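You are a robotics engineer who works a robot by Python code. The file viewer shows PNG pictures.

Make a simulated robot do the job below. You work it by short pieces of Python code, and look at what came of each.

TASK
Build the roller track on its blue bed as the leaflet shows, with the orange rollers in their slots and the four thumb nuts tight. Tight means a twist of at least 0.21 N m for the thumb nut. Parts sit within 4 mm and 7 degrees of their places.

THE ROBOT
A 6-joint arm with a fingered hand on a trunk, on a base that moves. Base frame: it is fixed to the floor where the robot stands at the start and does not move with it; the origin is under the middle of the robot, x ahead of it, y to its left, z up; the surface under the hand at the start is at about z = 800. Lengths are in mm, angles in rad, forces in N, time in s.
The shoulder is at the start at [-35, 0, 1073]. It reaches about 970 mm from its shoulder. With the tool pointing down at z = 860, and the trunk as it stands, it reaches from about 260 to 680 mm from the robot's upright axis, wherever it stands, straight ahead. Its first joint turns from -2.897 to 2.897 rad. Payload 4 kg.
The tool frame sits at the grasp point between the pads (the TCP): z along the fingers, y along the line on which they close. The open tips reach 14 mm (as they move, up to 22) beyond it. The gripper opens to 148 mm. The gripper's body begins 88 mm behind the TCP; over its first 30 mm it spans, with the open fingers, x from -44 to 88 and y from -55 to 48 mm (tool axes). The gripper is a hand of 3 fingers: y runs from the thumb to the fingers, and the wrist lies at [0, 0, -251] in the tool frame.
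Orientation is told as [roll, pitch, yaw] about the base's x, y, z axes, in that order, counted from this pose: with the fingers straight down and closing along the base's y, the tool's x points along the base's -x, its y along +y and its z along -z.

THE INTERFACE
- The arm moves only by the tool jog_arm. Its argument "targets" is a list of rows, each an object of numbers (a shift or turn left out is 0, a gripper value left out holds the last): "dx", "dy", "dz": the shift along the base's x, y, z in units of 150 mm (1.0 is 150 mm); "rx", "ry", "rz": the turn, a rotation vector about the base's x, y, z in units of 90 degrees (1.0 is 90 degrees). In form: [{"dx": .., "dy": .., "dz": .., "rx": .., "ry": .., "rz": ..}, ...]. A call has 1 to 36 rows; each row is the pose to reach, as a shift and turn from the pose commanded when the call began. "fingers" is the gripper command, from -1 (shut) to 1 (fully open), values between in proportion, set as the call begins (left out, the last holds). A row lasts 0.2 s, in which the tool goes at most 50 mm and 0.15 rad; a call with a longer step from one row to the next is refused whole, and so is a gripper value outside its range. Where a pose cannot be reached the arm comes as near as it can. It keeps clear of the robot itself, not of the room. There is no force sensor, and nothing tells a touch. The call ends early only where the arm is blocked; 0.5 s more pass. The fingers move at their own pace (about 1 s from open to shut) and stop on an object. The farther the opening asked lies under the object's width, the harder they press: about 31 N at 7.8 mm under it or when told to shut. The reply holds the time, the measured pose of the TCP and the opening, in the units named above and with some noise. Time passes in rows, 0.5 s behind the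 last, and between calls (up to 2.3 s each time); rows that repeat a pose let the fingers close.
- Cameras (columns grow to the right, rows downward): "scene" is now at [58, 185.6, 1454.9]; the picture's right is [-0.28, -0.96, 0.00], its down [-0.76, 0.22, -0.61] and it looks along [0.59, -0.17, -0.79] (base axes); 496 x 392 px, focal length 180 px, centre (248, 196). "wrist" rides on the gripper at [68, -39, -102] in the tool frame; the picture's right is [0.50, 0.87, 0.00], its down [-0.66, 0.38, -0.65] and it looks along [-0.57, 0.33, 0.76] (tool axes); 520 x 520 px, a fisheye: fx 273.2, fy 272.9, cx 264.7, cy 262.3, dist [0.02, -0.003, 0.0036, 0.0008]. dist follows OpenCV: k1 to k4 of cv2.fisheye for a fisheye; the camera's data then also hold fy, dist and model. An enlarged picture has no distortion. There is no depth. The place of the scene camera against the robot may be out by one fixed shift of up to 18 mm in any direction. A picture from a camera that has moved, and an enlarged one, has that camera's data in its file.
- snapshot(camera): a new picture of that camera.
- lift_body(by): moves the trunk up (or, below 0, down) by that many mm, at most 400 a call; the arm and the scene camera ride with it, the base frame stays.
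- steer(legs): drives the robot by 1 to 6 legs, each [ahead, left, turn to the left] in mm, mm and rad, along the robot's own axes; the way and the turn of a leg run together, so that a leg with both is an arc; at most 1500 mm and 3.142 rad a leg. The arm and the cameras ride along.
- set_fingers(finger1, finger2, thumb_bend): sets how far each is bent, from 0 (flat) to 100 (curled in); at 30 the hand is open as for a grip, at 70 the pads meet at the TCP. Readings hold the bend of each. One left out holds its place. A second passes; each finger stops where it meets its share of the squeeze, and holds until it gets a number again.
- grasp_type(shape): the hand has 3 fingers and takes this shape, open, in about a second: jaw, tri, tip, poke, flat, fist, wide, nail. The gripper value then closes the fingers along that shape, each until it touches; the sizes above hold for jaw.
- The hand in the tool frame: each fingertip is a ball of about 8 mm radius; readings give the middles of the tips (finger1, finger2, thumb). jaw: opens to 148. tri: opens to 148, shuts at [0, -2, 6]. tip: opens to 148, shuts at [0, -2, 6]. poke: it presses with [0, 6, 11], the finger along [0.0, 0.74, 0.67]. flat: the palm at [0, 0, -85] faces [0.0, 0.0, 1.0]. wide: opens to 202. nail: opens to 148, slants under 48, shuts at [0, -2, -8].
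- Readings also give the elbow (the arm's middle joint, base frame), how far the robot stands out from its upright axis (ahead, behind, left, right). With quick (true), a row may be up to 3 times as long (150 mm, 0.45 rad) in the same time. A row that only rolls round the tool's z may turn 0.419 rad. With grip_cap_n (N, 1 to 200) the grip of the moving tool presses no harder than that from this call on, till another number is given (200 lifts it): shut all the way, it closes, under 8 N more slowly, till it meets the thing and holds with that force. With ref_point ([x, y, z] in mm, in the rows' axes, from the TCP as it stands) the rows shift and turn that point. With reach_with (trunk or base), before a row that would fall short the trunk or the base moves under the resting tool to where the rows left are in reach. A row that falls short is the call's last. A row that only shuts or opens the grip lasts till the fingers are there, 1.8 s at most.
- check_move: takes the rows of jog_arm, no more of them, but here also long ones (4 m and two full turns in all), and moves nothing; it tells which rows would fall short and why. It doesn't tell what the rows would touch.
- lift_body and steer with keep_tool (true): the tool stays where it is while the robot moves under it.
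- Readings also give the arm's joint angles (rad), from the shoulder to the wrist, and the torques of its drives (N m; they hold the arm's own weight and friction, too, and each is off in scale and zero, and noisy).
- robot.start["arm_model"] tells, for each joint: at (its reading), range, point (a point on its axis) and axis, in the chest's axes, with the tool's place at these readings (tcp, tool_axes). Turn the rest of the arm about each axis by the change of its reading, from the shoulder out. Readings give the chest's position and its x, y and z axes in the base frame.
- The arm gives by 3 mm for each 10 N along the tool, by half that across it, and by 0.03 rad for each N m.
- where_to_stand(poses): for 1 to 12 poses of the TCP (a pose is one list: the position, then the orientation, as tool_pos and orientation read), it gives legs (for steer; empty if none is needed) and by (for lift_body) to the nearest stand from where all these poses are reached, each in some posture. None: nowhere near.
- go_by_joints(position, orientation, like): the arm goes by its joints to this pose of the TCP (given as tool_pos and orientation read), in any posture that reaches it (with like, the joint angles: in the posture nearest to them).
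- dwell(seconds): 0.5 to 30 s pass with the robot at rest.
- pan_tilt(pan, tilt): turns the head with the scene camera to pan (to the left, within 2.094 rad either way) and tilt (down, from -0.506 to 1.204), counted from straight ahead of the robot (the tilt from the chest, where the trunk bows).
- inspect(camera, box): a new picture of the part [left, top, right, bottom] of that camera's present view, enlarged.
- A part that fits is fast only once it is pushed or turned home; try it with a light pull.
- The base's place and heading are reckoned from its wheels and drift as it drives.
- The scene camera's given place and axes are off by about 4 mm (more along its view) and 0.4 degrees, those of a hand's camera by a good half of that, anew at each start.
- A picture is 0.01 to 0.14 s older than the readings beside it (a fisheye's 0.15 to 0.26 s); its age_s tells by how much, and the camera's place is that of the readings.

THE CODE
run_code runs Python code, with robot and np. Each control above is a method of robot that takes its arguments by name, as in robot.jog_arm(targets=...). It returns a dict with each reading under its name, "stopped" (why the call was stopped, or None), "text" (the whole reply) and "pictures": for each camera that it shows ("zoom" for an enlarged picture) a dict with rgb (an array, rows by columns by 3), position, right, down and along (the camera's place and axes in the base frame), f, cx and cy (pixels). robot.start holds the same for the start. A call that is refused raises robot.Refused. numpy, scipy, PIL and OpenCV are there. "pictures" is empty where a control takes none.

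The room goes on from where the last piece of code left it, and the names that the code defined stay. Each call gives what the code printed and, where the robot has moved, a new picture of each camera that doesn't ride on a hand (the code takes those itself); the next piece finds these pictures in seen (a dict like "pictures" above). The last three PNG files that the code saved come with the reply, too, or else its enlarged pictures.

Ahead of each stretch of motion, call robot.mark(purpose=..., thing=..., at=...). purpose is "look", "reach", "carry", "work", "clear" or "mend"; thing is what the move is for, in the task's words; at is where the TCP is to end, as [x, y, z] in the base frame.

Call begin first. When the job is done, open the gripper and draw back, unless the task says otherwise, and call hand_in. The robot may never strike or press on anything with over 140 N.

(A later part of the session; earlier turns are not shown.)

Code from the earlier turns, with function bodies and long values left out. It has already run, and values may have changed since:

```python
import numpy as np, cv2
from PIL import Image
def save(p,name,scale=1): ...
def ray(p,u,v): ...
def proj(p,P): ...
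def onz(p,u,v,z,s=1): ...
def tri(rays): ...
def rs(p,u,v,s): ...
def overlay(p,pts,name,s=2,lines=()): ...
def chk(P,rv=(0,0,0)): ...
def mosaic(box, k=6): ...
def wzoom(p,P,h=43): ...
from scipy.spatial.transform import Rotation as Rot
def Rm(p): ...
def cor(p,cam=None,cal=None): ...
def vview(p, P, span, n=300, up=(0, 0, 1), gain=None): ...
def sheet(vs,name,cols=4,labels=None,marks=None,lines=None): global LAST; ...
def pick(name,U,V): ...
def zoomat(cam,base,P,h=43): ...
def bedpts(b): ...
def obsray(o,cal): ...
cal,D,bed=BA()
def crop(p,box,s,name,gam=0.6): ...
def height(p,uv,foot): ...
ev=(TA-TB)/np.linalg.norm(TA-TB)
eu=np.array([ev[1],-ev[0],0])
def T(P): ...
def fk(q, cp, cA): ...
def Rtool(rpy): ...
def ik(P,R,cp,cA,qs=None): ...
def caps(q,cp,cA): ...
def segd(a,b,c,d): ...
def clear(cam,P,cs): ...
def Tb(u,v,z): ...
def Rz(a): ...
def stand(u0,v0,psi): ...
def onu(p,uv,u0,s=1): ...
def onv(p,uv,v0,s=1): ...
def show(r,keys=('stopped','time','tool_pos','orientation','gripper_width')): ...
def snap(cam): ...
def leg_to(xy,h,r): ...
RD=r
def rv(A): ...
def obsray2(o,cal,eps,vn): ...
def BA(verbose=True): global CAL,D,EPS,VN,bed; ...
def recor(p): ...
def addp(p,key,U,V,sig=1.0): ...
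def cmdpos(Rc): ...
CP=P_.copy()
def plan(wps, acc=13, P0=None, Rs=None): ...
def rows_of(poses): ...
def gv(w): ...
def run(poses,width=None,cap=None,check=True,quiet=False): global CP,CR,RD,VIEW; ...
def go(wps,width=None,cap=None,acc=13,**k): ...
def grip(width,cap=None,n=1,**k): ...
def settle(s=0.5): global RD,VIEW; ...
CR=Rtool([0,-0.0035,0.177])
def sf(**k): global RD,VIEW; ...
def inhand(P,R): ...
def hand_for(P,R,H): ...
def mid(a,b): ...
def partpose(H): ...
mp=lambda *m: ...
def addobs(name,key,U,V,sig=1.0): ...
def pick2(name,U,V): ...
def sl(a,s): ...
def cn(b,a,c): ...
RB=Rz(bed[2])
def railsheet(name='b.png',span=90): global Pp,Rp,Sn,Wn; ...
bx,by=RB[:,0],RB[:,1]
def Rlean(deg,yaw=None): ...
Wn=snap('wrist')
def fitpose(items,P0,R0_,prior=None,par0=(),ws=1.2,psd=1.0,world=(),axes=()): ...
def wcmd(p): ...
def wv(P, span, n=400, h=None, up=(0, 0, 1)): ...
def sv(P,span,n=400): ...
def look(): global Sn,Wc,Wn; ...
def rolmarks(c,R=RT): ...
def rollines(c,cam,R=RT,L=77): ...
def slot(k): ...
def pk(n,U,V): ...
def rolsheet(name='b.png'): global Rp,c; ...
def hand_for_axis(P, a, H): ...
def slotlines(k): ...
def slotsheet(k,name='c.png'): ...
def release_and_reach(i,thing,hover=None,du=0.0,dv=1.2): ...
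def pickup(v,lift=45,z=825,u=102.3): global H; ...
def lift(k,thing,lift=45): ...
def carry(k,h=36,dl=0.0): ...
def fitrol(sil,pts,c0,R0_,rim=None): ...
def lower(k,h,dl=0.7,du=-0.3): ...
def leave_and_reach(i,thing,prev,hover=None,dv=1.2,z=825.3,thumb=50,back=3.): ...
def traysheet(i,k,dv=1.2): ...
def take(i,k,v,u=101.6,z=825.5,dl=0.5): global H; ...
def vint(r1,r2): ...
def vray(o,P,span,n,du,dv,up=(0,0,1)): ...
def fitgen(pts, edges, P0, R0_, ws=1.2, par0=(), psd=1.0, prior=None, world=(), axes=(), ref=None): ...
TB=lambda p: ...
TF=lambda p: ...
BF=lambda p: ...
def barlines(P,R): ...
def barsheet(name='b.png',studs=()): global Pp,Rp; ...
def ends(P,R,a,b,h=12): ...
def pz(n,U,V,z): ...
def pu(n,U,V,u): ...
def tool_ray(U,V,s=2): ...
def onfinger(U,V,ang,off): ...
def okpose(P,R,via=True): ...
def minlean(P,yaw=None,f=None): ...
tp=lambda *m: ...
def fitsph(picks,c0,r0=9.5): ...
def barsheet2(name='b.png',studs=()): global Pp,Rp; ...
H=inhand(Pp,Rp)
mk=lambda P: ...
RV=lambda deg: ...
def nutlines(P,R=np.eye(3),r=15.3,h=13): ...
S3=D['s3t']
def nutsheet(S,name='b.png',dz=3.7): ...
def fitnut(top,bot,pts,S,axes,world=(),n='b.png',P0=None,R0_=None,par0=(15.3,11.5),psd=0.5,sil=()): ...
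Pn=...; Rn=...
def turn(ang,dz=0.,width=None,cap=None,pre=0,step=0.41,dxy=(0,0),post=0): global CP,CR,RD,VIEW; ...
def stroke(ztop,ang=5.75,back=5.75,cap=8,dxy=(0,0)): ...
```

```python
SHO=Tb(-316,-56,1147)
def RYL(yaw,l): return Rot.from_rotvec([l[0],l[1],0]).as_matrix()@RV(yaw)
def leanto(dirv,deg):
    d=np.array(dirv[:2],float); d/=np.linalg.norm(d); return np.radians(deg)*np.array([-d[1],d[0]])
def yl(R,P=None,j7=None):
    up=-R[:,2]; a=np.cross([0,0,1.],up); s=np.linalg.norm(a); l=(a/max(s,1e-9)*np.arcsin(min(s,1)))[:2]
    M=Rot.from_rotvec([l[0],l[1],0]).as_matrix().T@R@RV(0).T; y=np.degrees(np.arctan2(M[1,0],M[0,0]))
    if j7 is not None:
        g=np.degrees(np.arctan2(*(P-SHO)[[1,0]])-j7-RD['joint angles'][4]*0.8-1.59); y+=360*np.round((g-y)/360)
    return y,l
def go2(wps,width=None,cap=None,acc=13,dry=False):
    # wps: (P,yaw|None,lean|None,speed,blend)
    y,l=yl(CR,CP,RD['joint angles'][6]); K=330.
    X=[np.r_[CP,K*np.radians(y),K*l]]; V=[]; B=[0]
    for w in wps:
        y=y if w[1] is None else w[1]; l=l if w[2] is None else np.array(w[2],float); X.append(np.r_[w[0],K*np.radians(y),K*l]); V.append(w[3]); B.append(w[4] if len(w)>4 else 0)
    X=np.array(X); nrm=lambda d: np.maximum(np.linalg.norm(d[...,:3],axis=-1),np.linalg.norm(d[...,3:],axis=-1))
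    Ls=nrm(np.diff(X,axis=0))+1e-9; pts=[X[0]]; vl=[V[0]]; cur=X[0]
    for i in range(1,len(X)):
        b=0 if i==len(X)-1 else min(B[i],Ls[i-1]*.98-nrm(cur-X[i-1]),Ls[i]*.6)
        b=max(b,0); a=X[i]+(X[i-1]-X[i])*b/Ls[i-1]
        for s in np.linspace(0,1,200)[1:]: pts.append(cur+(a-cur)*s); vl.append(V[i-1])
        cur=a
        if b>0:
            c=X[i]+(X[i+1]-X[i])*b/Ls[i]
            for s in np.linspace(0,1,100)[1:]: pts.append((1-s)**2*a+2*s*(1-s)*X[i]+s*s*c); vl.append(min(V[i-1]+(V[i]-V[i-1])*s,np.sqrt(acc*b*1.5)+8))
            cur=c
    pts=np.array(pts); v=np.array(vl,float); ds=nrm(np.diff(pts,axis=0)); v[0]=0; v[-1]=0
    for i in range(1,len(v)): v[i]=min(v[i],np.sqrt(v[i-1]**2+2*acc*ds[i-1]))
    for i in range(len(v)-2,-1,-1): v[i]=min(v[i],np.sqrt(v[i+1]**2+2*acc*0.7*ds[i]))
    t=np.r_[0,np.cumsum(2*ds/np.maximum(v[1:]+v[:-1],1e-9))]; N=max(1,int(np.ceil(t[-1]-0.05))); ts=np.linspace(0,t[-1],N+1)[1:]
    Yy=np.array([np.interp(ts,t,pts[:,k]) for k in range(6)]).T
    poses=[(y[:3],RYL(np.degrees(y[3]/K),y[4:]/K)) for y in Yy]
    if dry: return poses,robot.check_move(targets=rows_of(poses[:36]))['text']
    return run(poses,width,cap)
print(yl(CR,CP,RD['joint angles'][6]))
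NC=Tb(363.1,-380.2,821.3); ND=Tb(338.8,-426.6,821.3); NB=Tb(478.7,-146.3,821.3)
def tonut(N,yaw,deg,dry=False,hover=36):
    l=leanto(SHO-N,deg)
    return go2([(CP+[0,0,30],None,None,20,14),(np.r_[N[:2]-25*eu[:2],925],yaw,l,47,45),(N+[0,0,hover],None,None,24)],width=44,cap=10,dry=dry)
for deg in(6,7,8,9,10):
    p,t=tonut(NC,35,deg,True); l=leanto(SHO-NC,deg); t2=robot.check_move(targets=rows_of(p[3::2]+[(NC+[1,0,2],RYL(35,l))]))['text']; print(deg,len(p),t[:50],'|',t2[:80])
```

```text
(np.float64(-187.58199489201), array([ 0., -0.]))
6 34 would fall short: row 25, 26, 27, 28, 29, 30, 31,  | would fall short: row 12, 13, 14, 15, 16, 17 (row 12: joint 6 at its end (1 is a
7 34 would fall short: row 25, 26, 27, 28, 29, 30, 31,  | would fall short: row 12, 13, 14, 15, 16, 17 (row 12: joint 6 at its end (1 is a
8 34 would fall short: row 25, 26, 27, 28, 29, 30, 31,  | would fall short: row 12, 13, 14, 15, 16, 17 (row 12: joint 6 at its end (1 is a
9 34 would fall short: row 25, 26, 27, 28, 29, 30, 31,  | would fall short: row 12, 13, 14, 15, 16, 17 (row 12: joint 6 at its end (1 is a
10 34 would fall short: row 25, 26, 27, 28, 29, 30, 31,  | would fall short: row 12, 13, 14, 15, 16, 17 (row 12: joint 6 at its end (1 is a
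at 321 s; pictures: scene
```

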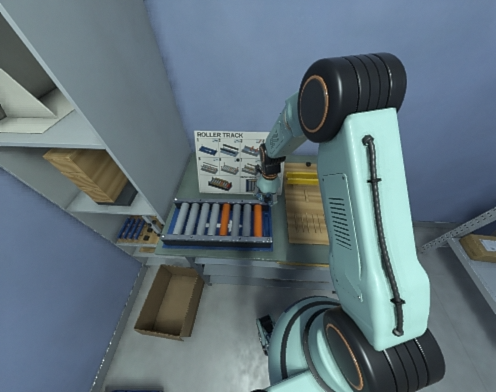

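```python
for deg in(6,7,8,9,10):
    p,t=tonut(NC,-85,deg,True); l=leanto(SHO-NC,deg); t2=robot.check_move(targets=rows_of(p[3::2]+[(NC+[1,0,2],RYL(-85,l))]))['text']; print(deg,len(p),t[:50],'|',t2[:80])
    if t2.startswith('every') and t.startswith('every'): break
robot.mark(purpose='clear',thing='thumb nut',at=(CP+[0,0,30]).round().tolist())
grip(44,10,1)
robot.mark(purpose='reach',thing='thumb nut',at=(NC+[0,0,3]).round().tolist())
tonut(NC,-85,deg+0.5); settle(); look()
def picksheet(N,name='a.png'):
    look(); vs=[wv(N-[0,0,6],60,500),sv(N-[0,0,6],70,500),sv(S3-[0,0,6],70,500)]
    sheet(vs,name,cols=3,marks=[[N],[N],[S3]],lines=[nutlines(N,h=11.4),nutlines(N,h=11.4),nutlines(S3+[0,0,5.1],h=11.4)])
picksheet(NC)
```

```text
6 20 would fall short: row 19, 20 (row 19: the arm is s | would fall short: row 9, 10 (row 9: the arm is stretched; short by 5.0 mm and 0.
7 20 every row is in reach
fingertips at the last pose, | every row is in reach
fingertips at the last pose, as now bent (base frame): [[7
t 322.2 rows 1 cmd [157.33  98.26 893.16] err [ 0.64 -0.16 -0.46] mrad [-0.  6.  1.] w 45.1 tq [-0.55, -21.75, -0.08, -4.71, -0.02, 0.07, 0.06]
t 326.7 rows 20 cmd [ 363.1 -380.2  857.3] err [-1.8  -1.02 -1.6 ] mrad [ 3.  1. -0.] w 45.0 tq [2.25, -31.34, 0.13, -6.63, 0.05, -0.1, -0.14]
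settled err [-1.68 -1.1  -1.5 ] mrad [ 2. -2. -1.] w 45.0 tq [2.1, -31.35, -0.24, -6.75, 0.02, 0.07, 0.03]
at 327 s; pictures: scene, a.png
```

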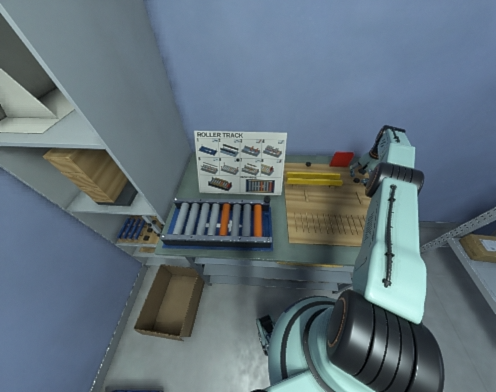

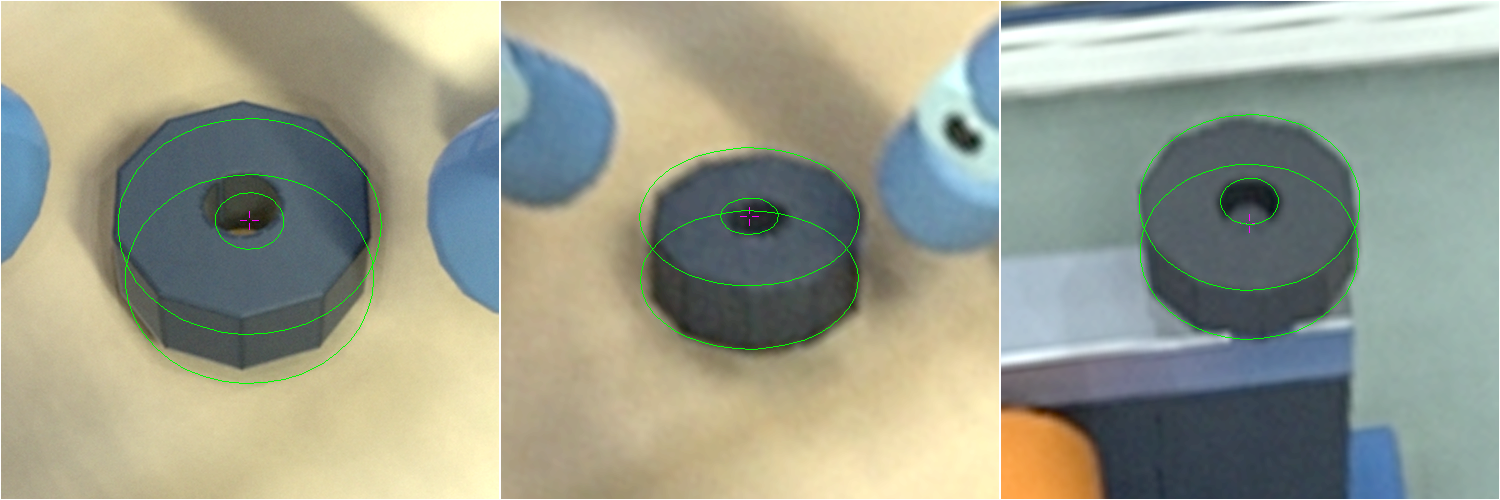

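```python
def taken(N,corr,S,yaw,z=5.0,via=None,lean=None,hov=17):
    global H
    Pg=N+corr[0]*eu+corr[1]*ev+[0,0,z]
    go([(Pg+[0,0,14],None,16,5),(Pg,None,9)],acc=9)
    r=grip(16,10,2); print(r['fingertips'],r['bend'],r['gripper_width'])
    H=inhand(CP+CR@np.array([0,0,2.0]),np.eye(3)); y0,l0=yl(CR,CP,RD['joint angles'][6])
    l1=(Rz(np.radians(yaw-y0))[:2,:2]@l0) if lean is None else lean
    robot.mark(purpose='carry',thing='thumb nut',at=(S+[0,0,12]).round().tolist())
    Pt=S+[0,0,19+hov]-RYL(yaw,l1)@H[0]
    return [(CP+[0,0,25]-3*eu,None,None,14,12),(np.r_[CP[:2]+[-25,20],935],None,None,34,45)]+(via or [])+[(np.r_[Pt[:2],938],yaw,l1,44,14),(Pt,None,None,14)]
def nutsheet(S,name='b.png'):
    global Pn,Rn
    look(); Pn,Rn=partpose(H)
    vs=[wv(Pn-[0,0,8],50,500),wv(S-[0,0,8],50,500),sv((Pn+S)/2-[0,0,4],70,500)]
    sheet(vs,name,cols=3,marks=[[Pn,S]]*3,lines=[nutlines(Pn,Rn,h=11.4)]*3)
S2=D['s2t']
wp=taken(NC,(1.2,0.2),S2,30)
p,t=go2(wp,acc=10,dry=True); print(len(p),t[:200])
go2(wp,acc=10); settle(); print(RD['fingertips'],RD['joint angles']); nutsheet(S2)
```

```text
t 328.5 rows 5 cmd [ 364.3 -380.   826.3] err [-2.07 -0.15 -0.2 ] mrad [ 2. -2. -1.] w 45.0 tq [1.8, -31.34, -0.3, -6.78, 0.04, -0.05, -0.07]
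t 329.9 rows 2 cmd [ 364.3 -380.   826.3] err [-1.85 -0.21 -0.2 ] mrad [ 2. -2. -1.] w 26.2 tq [1.82, -31.01, -0.24, -6.57, -0.02, 0.02, -0.12]
[[18.6, 10.1, 4.5], [-18.0, 10.0, 4.6], [0.3, -18.7, 6.3]] [63.0, 63.0, 63.0] 26.2
24 every row is in reach
fingertips at the last pose, as now bent (base frame): [[377.0, 104.0, 917.0], [408.0, 122.0, 920.0], [407.0, 88.0, 915.0]]
t 335.1 rows 24 cmd [-21.91  91.95 922.48] err [ 0.32 -1.56  0.92] mrad [ 1. -1.  3.] w 26.0 tq [-0.9, -12.98, -0.73, -3.84, 0.12, 0.02, -0.03]
settled err [ 0.57 -1.21  0.72] mrad [ 1. -1.  3.] w 26.0 tq [-0.08, -14.08, -0.07, -3.53, 0.01, 0.12, 0.02]
[[18.6, 10.1, 4.5], [-18.0, 10.0, 4.6], [0.3, -18.7, 6.3]] [-0.019, 0.248, 0.0, 2.454, 0.415, 0.307, -2.295]
at 336 s; pictures: scene, b.png
```

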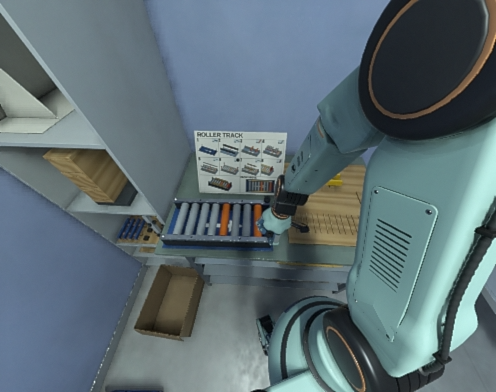

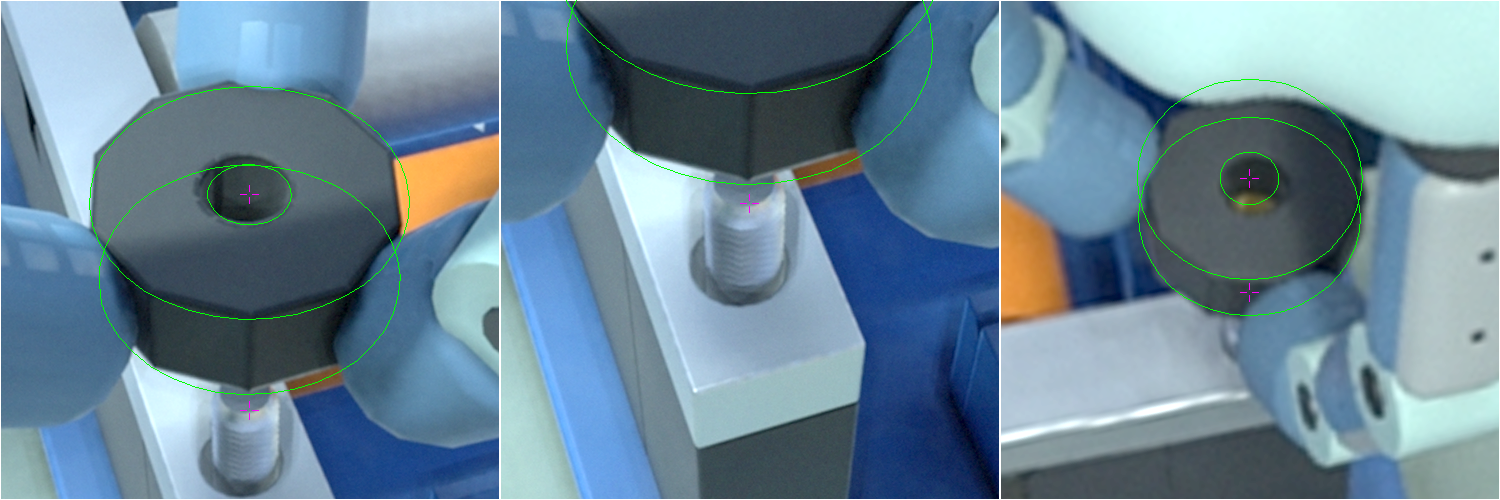

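```python
Pn,Rn=fitnut([(95,152),(150,100),(238,82),(396,160),(400,232),(251,312),(152,291)],[(251,390),(155,366)],[(1253,184,(0,0,0)),(245,190,(0,0,0))],S2,[(745,230),(745,270)],world=[(745,188,S2)],P0=Pn,par0=(15.3,11.4),psd=0.2)
```

```text
pose [-21.99  91.78 919.13] turn mrad [32. 47. 38.] wrist shift [-0.12 -0.8  -1.3 ] [-1.3 -0.4 -0.1] par [15.32 11.38] sd [0.22 0.22 0.45] [16. 16.  9.]
res [0.2, 0.2, 0.2, 0.6, 0.5, 0.5, 0.0, 0.4, 0.3, 0.2, 0.1, 0.0, 0.0, 0.1]
bottom - stud (u,v,z) [-1.07 -0.   15.67] tilt u,v [ 52. -22.] in hand [ 0.4 -0.4  3.3]
at 336 s; pictures: none, as the robot has not moved
```

```python
def seatpose(S,depth,frac=0.8):
    a=Rn[:,2]; w=np.cross(a,[0,0,1.])*frac; Q=Rot.from_rotvec(w).as_matrix(); R=Q@Rn
    return hand_for(S+[0,0,-depth]+19*R[:,2],R,H)
H=inhand(Pn,Rn)
Pt,Rt_=seatpose(S2,2.5); Pe,_=seatpose(S2,9.0)
r=go([(Pt+[0,0,6],Rt_,7,2),(Pt,None,3)],acc=5); settle(); print(RD['fingertips']); nutsheet(S2)
```

```text
t 337.0 rows 6 cmd [-21.78  92.35 904.33] err [ 0.87 -0.63  1.47] mrad [ 4.  0. -1.] w 25.9 tq [-0.31, -13.66, 0.02, -3.28, 0.05, 0.11, -0.07]
settled err [ 0.79 -0.74  1.47] mrad [3. 1. 2.] w 25.9 tq [-0.29, -14.55, -0.11, -2.93, 0.02, 0.11, -0.09]
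[[19.2, 9.8, 6.1], [-18.0, 10.0, 4.6], [0.3, -18.7, 6.3]]
at 338 s; pictures: scene, b.png
```

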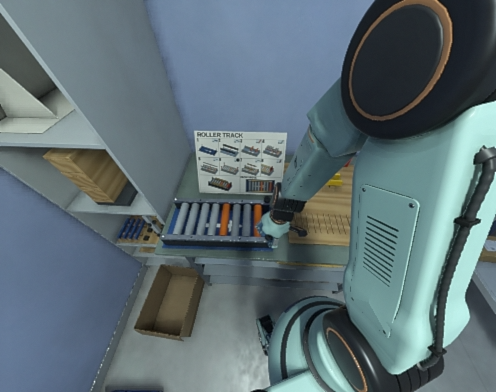

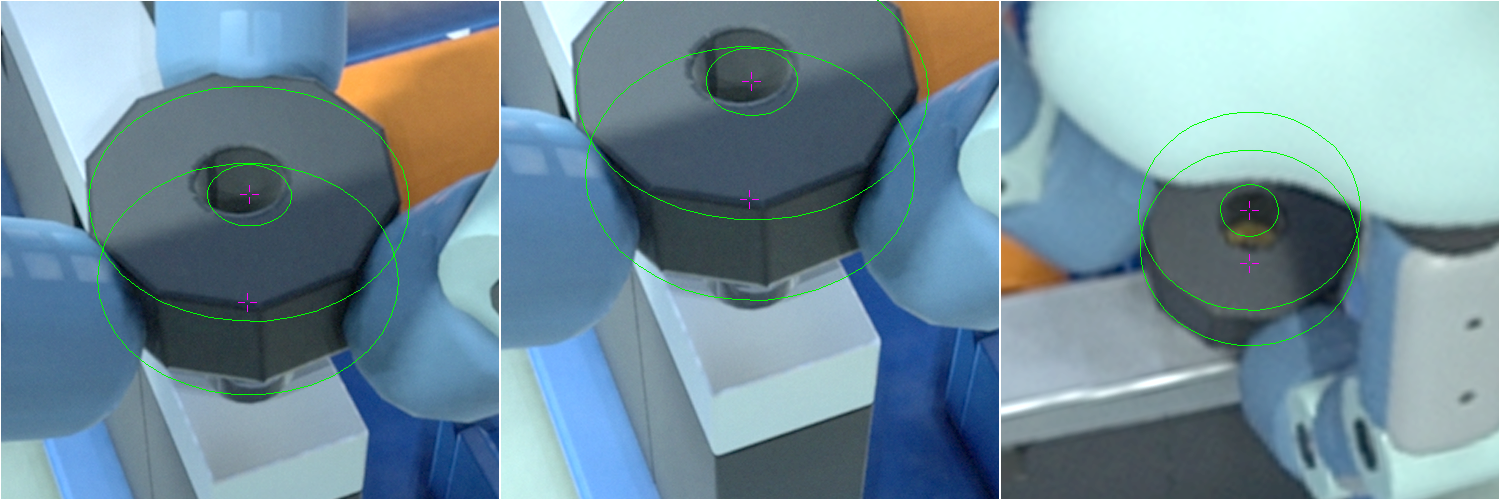

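```python
def cornerpts(S,sg): return [S+sg*12.1*by+s*8.9*bx+[0,0,870.6-S[2]] for s in(-1,1)]
Pn,Rn=fitnut([(87,162),(137,100),(223,73),(384,131),(400,208),(262,305),(160,293)],[(263,380),(166,368)],[(1250,218,(0,0,0)),(240,181,(0,0,0))],S2,[(750,295)],P0=Pn,par0=(15.3,11.4),psd=0.2)
n='b.png'
for U,V in[(713,398),(880,340)]: print(RB.T@(pz(n,U,V,870.6)-S2))
```

```text
pose [-22.63  92.27 900.66] turn mrad [ 11. -14.  -0.] wrist shift [-0.61 -0.75 -1.08] [-1.1  0.3  0.1] par [15.29 11.42] sd [0.28 0.24 0.74] [16. 15.  9.]
res [0.1, 0.1, 0.0, 0.2, 0.4, 0.3, 0.1, 0.1, 0.2, 0.1, 0.2, 0.1]
bottom - stud (u,v,z) [-0.49  0.3  -2.83] tilt u,v [-12. -13.] in hand [1.1 0.3 3.6]
[ -8.29 -11.48 -13.89]
[  9.69 -11.22 -13.89]
at 338 s; pictures: none, as the robot has not moved
```

```python
r=go([(CP+[0,0,-6.3],None,3)],acc=4); settle(); print(RD['fingertips']); nutsheet(S2)
```

```text
t 338.5 rows 3 cmd [-21.78  92.35 898.03] err [-0.97 -0.54  0.37] mrad [2. 3. 2.] w 26.2 tq [-0.18, -14.02, -0.55, -3.17, 0.0, 0.14, 0.0]
settled err [-0.97 -0.54  0.37] mrad [2. 3. 2.] w 26.2 tq [-0.28, -14.67, -0.56, -2.88, 0.01, 0.1, -0.07]
[[17.5, 9.6, 4.7], [-18.0, 10.0, 4.6], [0.3, -18.7, 6.3]]
at 339 s; pictures: scene, b.png
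```

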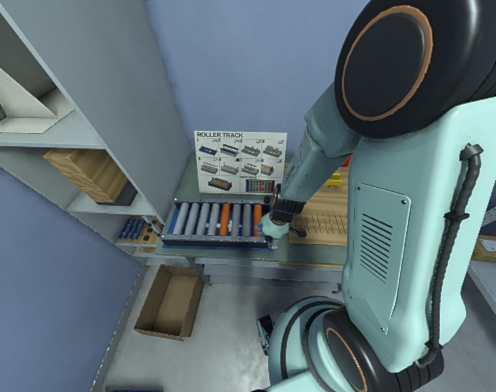

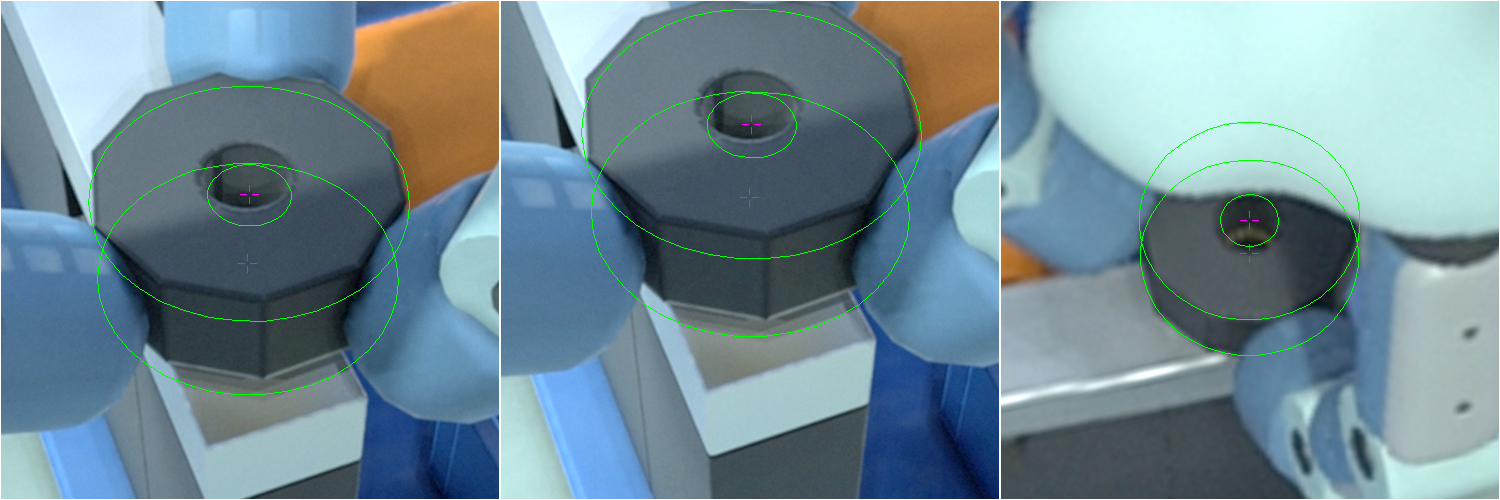

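```python
Pn,Rn=fitnut([(92,152),(141,94),(227,70),(390,126),(407,202),(264,297),(161,285)],[(264,378),(167,364)],[(1248,222,(0,0,0)),(246,176,(0,0,0))],S2,[],world=[(710,392,S2+RB@np.array([-8.6,-12.2,-13.9])),(875,337,S2+RB@np.array([9.3,-12.0,-13.9]))],P0=Pn,par0=(15.3,11.4),psd=0.2)
```

```text
pose [-21.78  92.43 895.16] turn mrad [-8.  3.  1.] wrist shift [-0.12 -0.5  -1.2 ] [-1.2 -0.6  0.4] par [15.37 11.49] sd [0.24 0.21 0.45] [15. 15.  9.]
res [0.3, 0.2, 0.2, 0.4, 0.3, 0.3, 0.1, 0.1, 0.2, 0.3, 0.0, 0.0, 0.3]
bottom - stud (u,v,z) [ 0.11  0.06 -8.33] tilt u,v [1. 9.] in hand [ 0.2 -0.1  2.9]
at 339 s; pictures: none, as the robot has not moved
```

```python
def windmax(P,l=(0,0),hi=150):
    y0=yl(CR,CP,RD['joint angles'][6])[0]
    for y in np.arange(hi,y0-1,-2.):
        p,t=go2([(P,y,l,45)],dry=True)
        if t.startswith('every'): return y
Pg=S2+[0,0,895.2+4.0-S2[2]]+0.4*ev
ym=windmax(Pg); print(ym)
robot.mark(purpose='work',thing='thumb nut',at=(S2+[0,0,9]).round().tolist())
p,t=go2([(Pg,ym-4,(0,0),45)],dry=True,acc=20); run([(CP,CR)]+p,width=40); print(RD['joint angles'],[k for k in RD if 'allow' in k])
turn(-5.72,-2.4,width=16,cap=10,pre=1); settle()
H=inhand(np.r_[S2[:2],894.05],np.eye(3)); nutsheet(S2)
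```

```text
110.0
t 343.0 rows 14 cmd [-21.91  92.61 899.2 ] err [-0.94 -0.2   0.3 ] mrad [-16.  -3.  -4.] w 38.9 tq [-0.16, -14.68, 0.0, -3.3, 0.01, 0.05, -0.06]
[-0.134, 0.333, 0.0, 2.414, -0.105, 0.293, -3.007] ["joints allow a turn about the tool's z of"]
t 347.0 z 896.8 err [ 0.2 -0.2  1.3] mrad [ 1.  1. -3.] w 25.4 J7 2.639 tq [-1.49, -15.1, -0.4, -2.95, 0.02, 0.19, -0.04] lag [ 1. -2.  0.] tipz [6.6 5.2 6.3]
settled err [ 0.28 -0.2   1.3 ] mrad [1. 1. 3.] w 25.8 tq [-0.83, -14.18, -0.57, -3.34, 0.06, 0.2, -0.02]
at 347 s; pictures: scene, b.png
```

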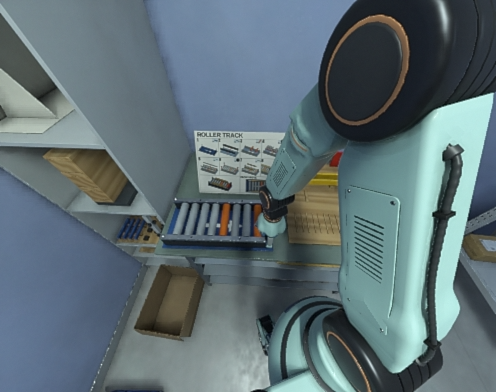

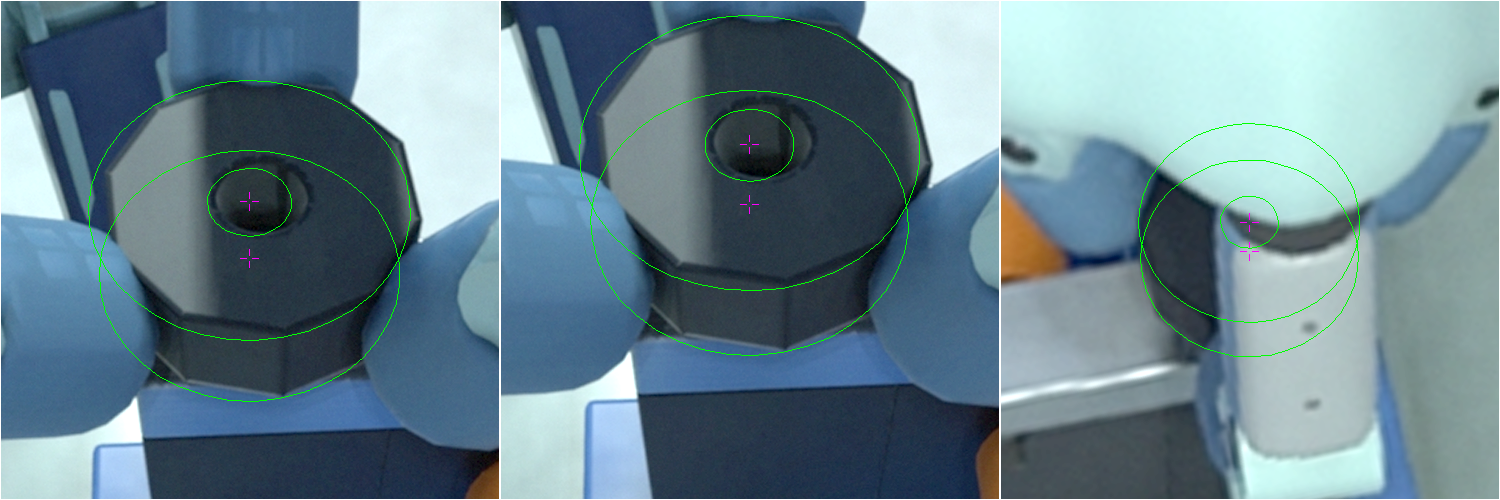

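```python
stroke(894.05,ang=5.8,back=5.55); stroke(892.9,ang=5.8,back=5.8); settle()
H=inhand(np.r_[S2[:2],891.75],np.eye(3)); nutsheet(S2)
```

```text
t 351.8 z 897.55 err [-0.7 -0.6  0.2] mrad [-3.  1.  1.] w 40.4 J7 -2.899 tq [-0.38, -15.05, -0.51, -2.9, -0.12, 0.16, 0.04] lag [ 0. -1. -0.] tipz [5.  5.9 5.8]
t 356.1 z 896.4 err [-0.8  0.6 -0.4] mrad [ 2. -1. -0.] w 28.0 J7 2.882 tq [-1.45, -14.39, -0.51, -1.87, 0.07, 0.48, -0.01] lag [-1.  2.  2.] tipz [4.5 5.6 6.9]
t 360.5 z 896.4 err [-0.4 -0.3  0.8] mrad [-3.  4.  1.] w 40.7 J7 -2.902 tq [-0.66, -15.18, 0.01, -3.05, 0.02, 0.05, 0.03] lag [1. 1. 1.] tipz [5.8 5.9 6.3]
t 364.5 z 895.25 err [-0.6  0.1  0.1] mrad [ 3.  1. -3.] w 24.5 J7 2.871 tq [-0.95, -15.1, -0.34, -2.45, 0.04, 0.37, 0.01] lag [-0. -0.  2.] tipz [6.2 6.4 5.3]
settled err [-0.86 -0.09  0.15] mrad [ 4. -2.  3.] w 24.5 tq [-1.06, -14.55, 0.11, -2.67, 0.02, 0.31, -0.01]
at 365 s; pictures: scene, b.png
```

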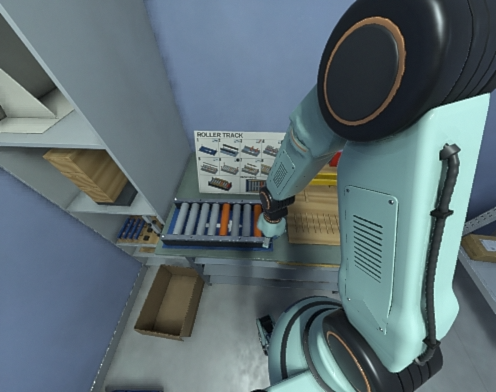

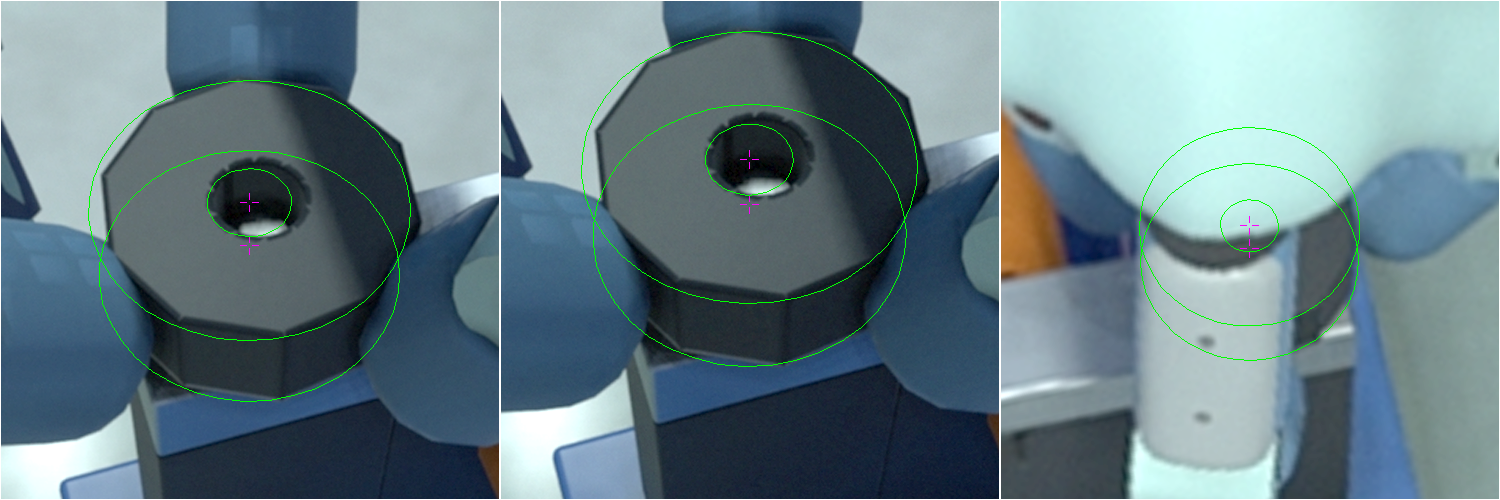

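```python
def tighten(first,back,z=893.6,left=None):
    turn(back,z-CP[2],width=40,pre=1); left=back-0.02 if left is None else left
    r=turn(-first,-0.2*first,width=16,cap=26,pre=1); left-=first
    for i in range(8):
        tq=r['joint torques'][6]+0.02
        if tq>0.34 or left<0.1: break
        a=min(left,0.65 if tq<0.09 else max(0.15,(0.43-tq)/0.5)); r=turn(-a,-0.1*a); left-=a
    settle(); return left
stroke(891.65,ang=5.8,back=5.8)
left=tighten(2.8,5.6); print(left)
H=inhand(np.r_[S2[:2],889.6],np.eye(3)); nutsheet(S2)
```

```text
t 369.5 z 895.15 err [-0.7  0.1  0.1] mrad [-4. -0.  6.] w 40.5 J7 -2.901 tq [0.28, -14.65, -0.24, -2.94, 0.0, 0.1, 0.05] lag [ 0.  1. -1.] tipz [6.2 6.7 6.3]
t 373.8 z 894.0 err [ 0.3 -0.9 -1. ] mrad [ 1.  3. -0.] w 28.3 J7 2.878 tq [-0.83, -16.36, -0.12, -3.49, -0.01, 0.06, -0.02] lag [-1. -1. -1.] tipz [4.7 4.7 5. ]
t 378.1 z 893.6 err [-0.1 -0.7 -0.1] mrad [0. 4. 4.] w 40.4 J7 -2.719 tq [-0.28, -14.68, -0.57, -2.9, -0.06, 0.06, 0.05] lag [ 0. -1. -0.] tipz [5.7 5.9 4.8]
t 380.8 z 893.04 err [-0.8  0.3 -1.3] mrad [ 0.  0. -4.] w 29.2 J7 0.11 tq [0.91, -16.62, -0.17, -3.13, -0.07, 0.33, 0.08] lag [-2. -1. -1.] tipz [3.7 6.3 4.1]
t 381.7 z 892.97 err [ 0.6  0.9 -1.6] mrad [-3. -3.  1.] w 29.2 J7 0.77 tq [1.32, -16.05, -0.22, -3.3, -0.07, 0.29, 0.11] lag [-4. -1. -1.] tipz [3.8 6.3 4.1]
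t 382.6 z 892.91 err [-0.3  0.5 -1.1] mrad [-0. -5.  3.] w 28.9 J7 1.351 tq [0.84, -15.56, -0.17, -3.58, 0.23, 0.03, 0.3] lag [-9. -7. -1.] tipz [3.8 4.3 4.1]
t 383.3 z 892.89 err [-0.3  0.6 -1.2] mrad [-0.  3. 12.] w 28.8 J7 1.553 tq [0.45, -15.23, -0.28, -3.41, 0.19, 0.23, 0.51] lag [-14. -10.  -1.] tipz [3.9 3.5 4.1]
settled err [-0.19  0.74 -1.19] mrad [ 1.  6. 12.] w 28.8 tq [0.61, -15.16, -0.65, -2.66, 0.33, 0.38, 0.42]
1.3
at 384 s; pictures: scene, b.png
```

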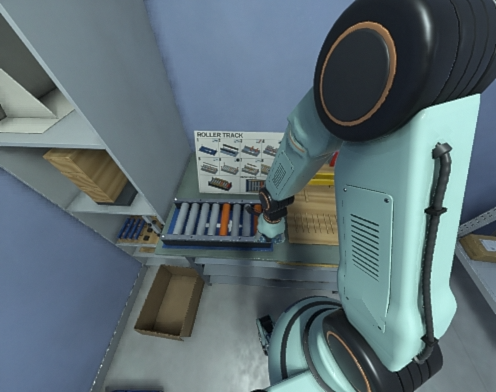

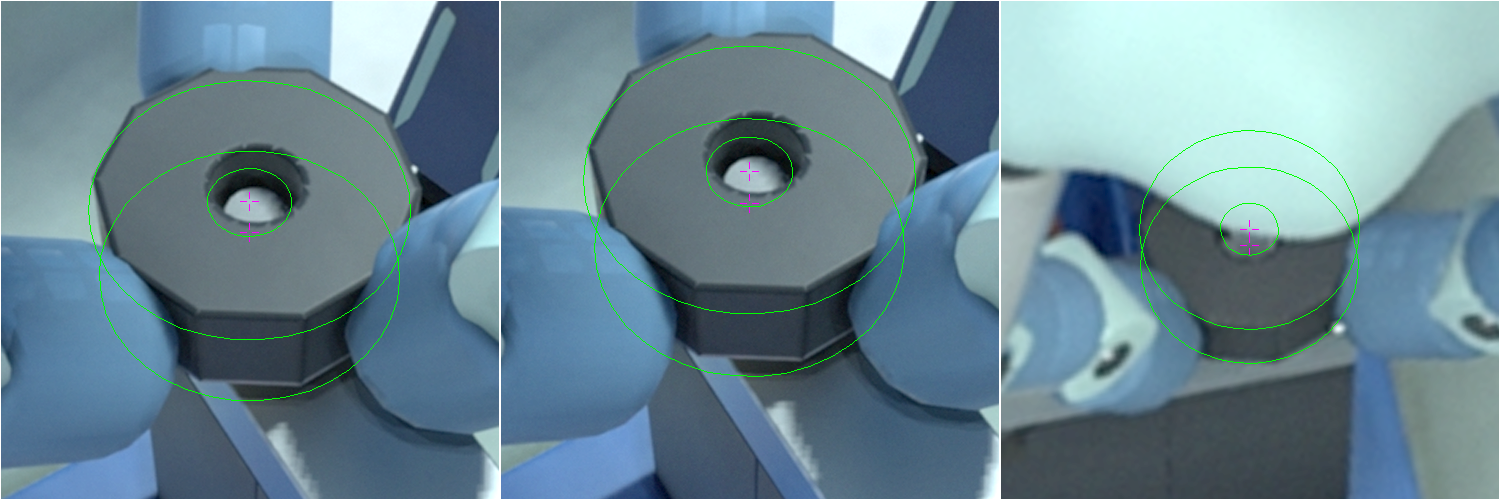

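```python
for deg in(6,7,8,9,10):
    p,t=tonut(ND,-75,deg,True); l=leanto(SHO-ND,deg); t2=robot.check_move(targets=rows_of(p[3::2]+[(ND+[1.5,0,2],RYL(-75,l))]))['text']; print(deg,len(p),t[:50],'|',t2[:80])
    if t2.startswith('every') and t.startswith('every'): break
robot.mark(purpose='clear',thing='thumb nut',at=(CP+[0,0,30]).round().tolist())
grip(44,10,1)
robot.mark(purpose='reach',thing='thumb nut',at=(ND+[0,0,3]).round().tolist())
tonut(ND,-75,deg+0.5); settle(); S3_=S3; S3=S2; picksheet(ND); S3=S3_
v=sv(Tb(130,560,900),400,900); 
L=[[Tb(u,566,z) for z in np.linspace(700,1200,10)] for u in(72,)]+[[Tb(u,566,802) for u in np.linspace(72,400,10)]]
sheet([v],'c.png',cols=1,marks=[[D['s4t'],D['s1t']]],lines=[L])
```

```text
6 20 would fall short: row 20 (row 20: the arm is stret | would fall short: row 9, 10 (row 9: the arm is stretched; short by 5.0 mm and 0.
7 20 every row is in reach
fingertips at the last pose, | would fall short: row 10 (row 10: the arm is stretched; short by 12.0 mm and 0.0
8 20 every row is in reach
fingertips at the last pose, | every row is in reach
fingertips at the last pose, as now bent (base frame): [[6
t 384.8 rows 1 cmd [-21.91  92.61 892.89] err [-0.6   0.16 -0.89] mrad [ 1.  3. -0.] w 45.3 tq [-0.25, -15.53, -0.54, -2.93, 0.01, 0.09, 0.02]
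t 389.2 rows 20 cmd [ 338.8 -426.6  857.3] err [-0.34  0.29 -0.3 ] mrad [-1. -0.  1.] w 44.7 tq [2.09, -31.36, 0.1, -6.05, 0.09, -0.03, -0.13]
settled err [-0.24  0.31 -0.2 ] mrad [-1. -0.  1.] w 44.7 tq [1.81, -30.98, -0.02, -6.33, 0.04, -0.04, -0.07]
at 390 s; pictures: scene, a.png, c.png
```

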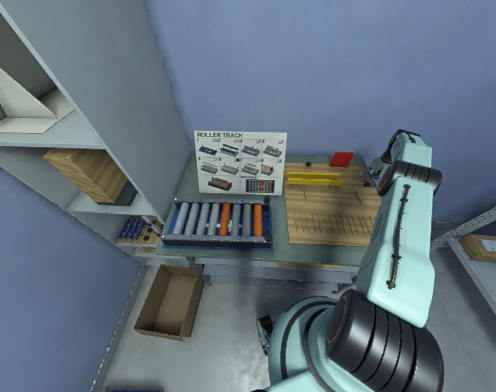

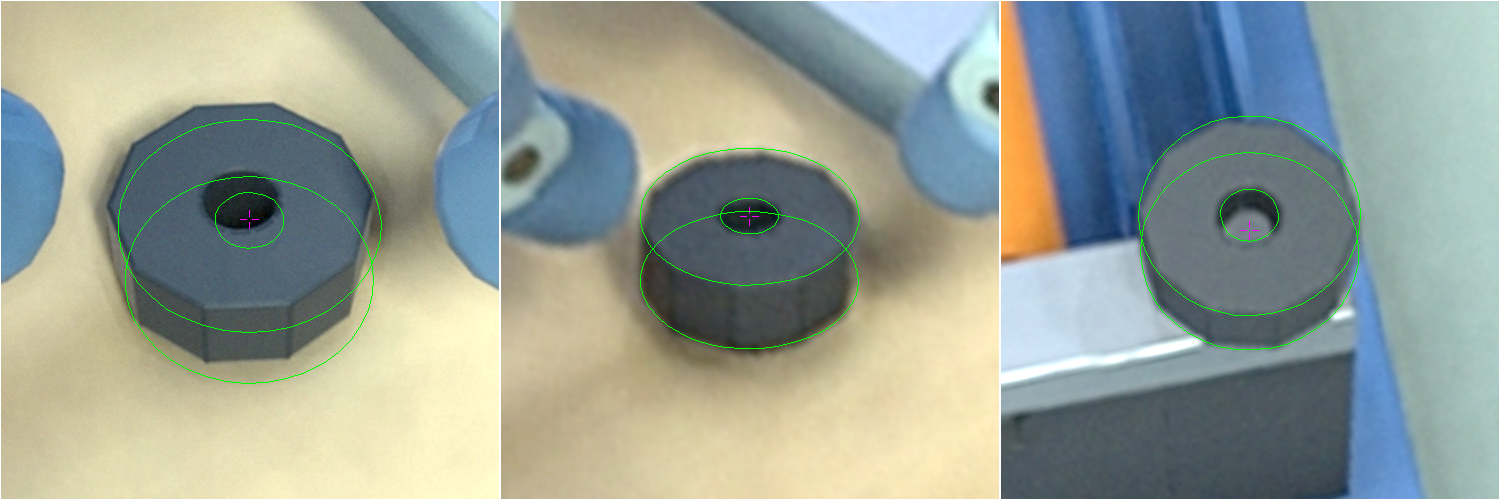

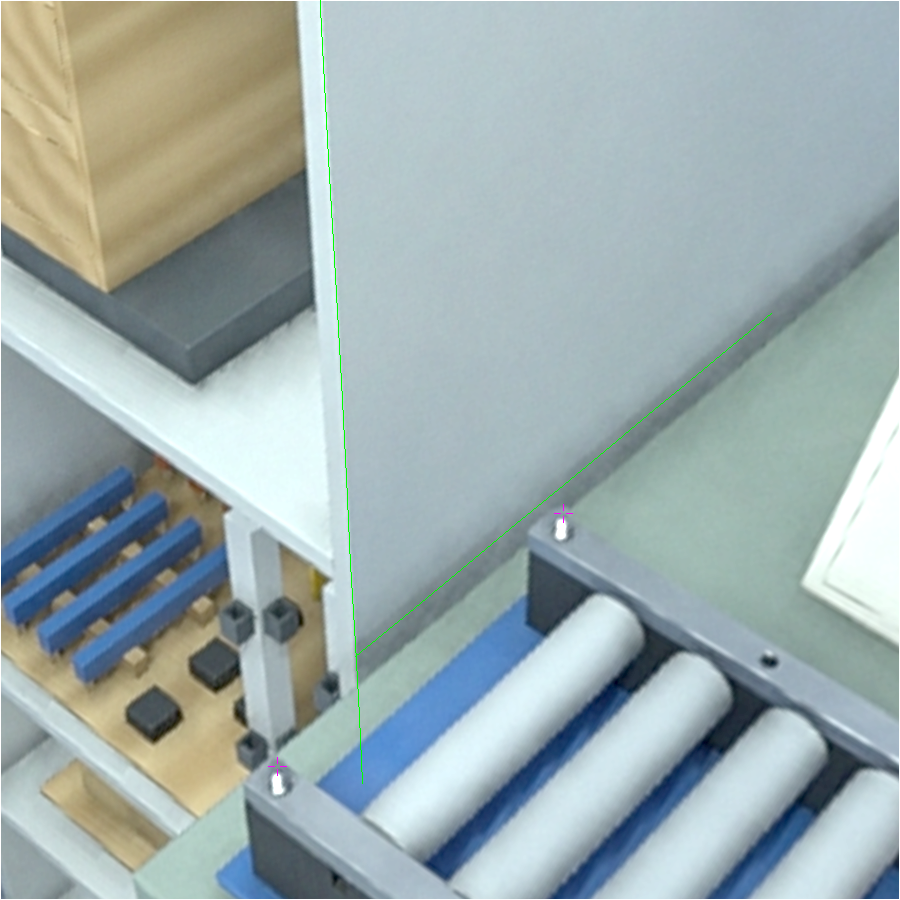

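```python
S1=D['s1t']
wp=taken(ND,(1.0,0.5),S1,110,z=4.5)
p,t=go2(wp,acc=10,dry=True); print(len(p),t[:200]); print([ (T(P).round(0).tolist(),T(P+R@np.array([68,-39,-102])).round(0).tolist()) for P,R in p[-12:]])
```

```text
t 391.0 rows 5 cmd [ 339.8 -426.1  825.8] err [-0.65 -1.3  -0.4 ] mrad [-1. -0.  1.] w 44.7 tq [2.27, -30.97, -0.17, -6.16, -0.01, -0.06, -0.06]
t 392.1 rows 2 cmd [ 339.8 -426.1  825.8] err [-0.74 -1.32 -0.4 ] mrad [-1. -0.  1.] w 28.3 tq [2.05, -30.63, -0.46, -6.71, 0.05, 0.02, -0.04]
[[18.0, 10.8, 4.5], [-17.3, 9.7, 4.4], [-0.3, -19.7, 4.9]] [64.0, 64.0, 62.0] 28.3
34 would fall short: row 31, 32, 33, 34 (row 31: joint 6 at its end (1 is at the shoulder); short by 3.0 mm and 0.681 rad; another posture of the arm reaches the last pose; with reach_with the robot look
[([70.0, 228.0, 937.0], [81.0, 147.0, 1037.0]), ([57.0, 264.0, 937.0], [79.0, 185.0, 1036.0]), ([43.0, 301.0, 937.0], [76.0, 223.0, 1035.0]), ([29.0, 337.0, 937.0], [72.0, 263.0, 1033.0]), ([15.0, 374.0, 938.0], [68.0, 304.0, 1032.0]), ([2.0, 410.0, 938.0], [63.0, 346.0, 1031.0]), ([-10.0, 441.0, 938.0], [59.0, 382.0, 1029.0]), ([-20.0, 466.0, 938.0], [54.0, 413.0, 1029.0]), ([-27.0, 486.0, 938.0], [51.0, 437.0, 1028.0]), ([-32.0, 500.0, 935.0], [48.0, 454.0, 1025.0]), ([-33.0, 501.0, 926.0], [47.0, 456.0, 1015.0]), ([-33.0, 501.0, 922.0], [47.0, 456.0, 1012.0])]
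at 392 s; pictures: scene
```

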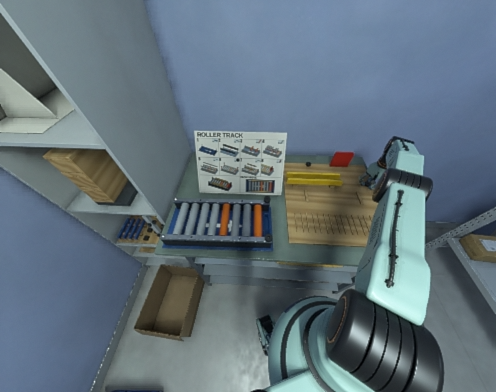

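```python
def carrywp(S,yaw,via=None,lean=None,hov=17):
    y0,l0=yl(CR,CP,RD['joint angles'][6]); l1=(Rz(np.radians(yaw-y0))[:2,:2]@l0) if lean is None else lean
    Pt=S+[0,0,19+hov]-RYL(yaw,l1)@H[0]
    return [(CP+[0,0,25]-3*eu,None,None,14,12),(np.r_[CP[:2]+[-25,20],935],None,None,34,45)]+(via or [])+[(np.r_[Pt[:2],938],yaw,l1,46,14),(Pt,None,None,14)]
wp=carrywp(S1,70); go2(wp,acc=10); settle(); print(RD['fingertips'],RD['joint angles']); nutsheet(S1)
Image.fromarray(Wn['rgb']).resize((1040,1040),Image.BICUBIC).save('w.png')
vs=[wv(Tb(72,566,850),200,600,h=110),sv(Tb(72,566,850),200,600)]
sheet(vs,'c.png',cols=2,lines=[[[Tb(72,566,z) for z in np.linspace(750,950,10)]]]*2)
```

```text
t 398.6 rows 31 cmd [-33.29 501.28 922.47] err [-0.37 -2.5  -2.07] mrad [-4. -2.  0.] w 28.6 tq [-1.7, -26.41, -0.08, -5.43, 0.13, -0.01, -0.08]
settled err [-0.18 -2.47 -1.67] mrad [-3. -2. -2.] w 28.6 tq [-1.89, -25.87, -0.17, -5.75, 0.11, 0.09, 0.08]
[[17.5, 9.1, 4.7], [-17.9, 9.1, 5.2], [-0.3, -19.7, 4.9]] [-0.71, 0.785, 0.0, 1.398, 0.068, 0.794, -1.957]
at 399 s; pictures: scene, b.png, w.png, c.png
```

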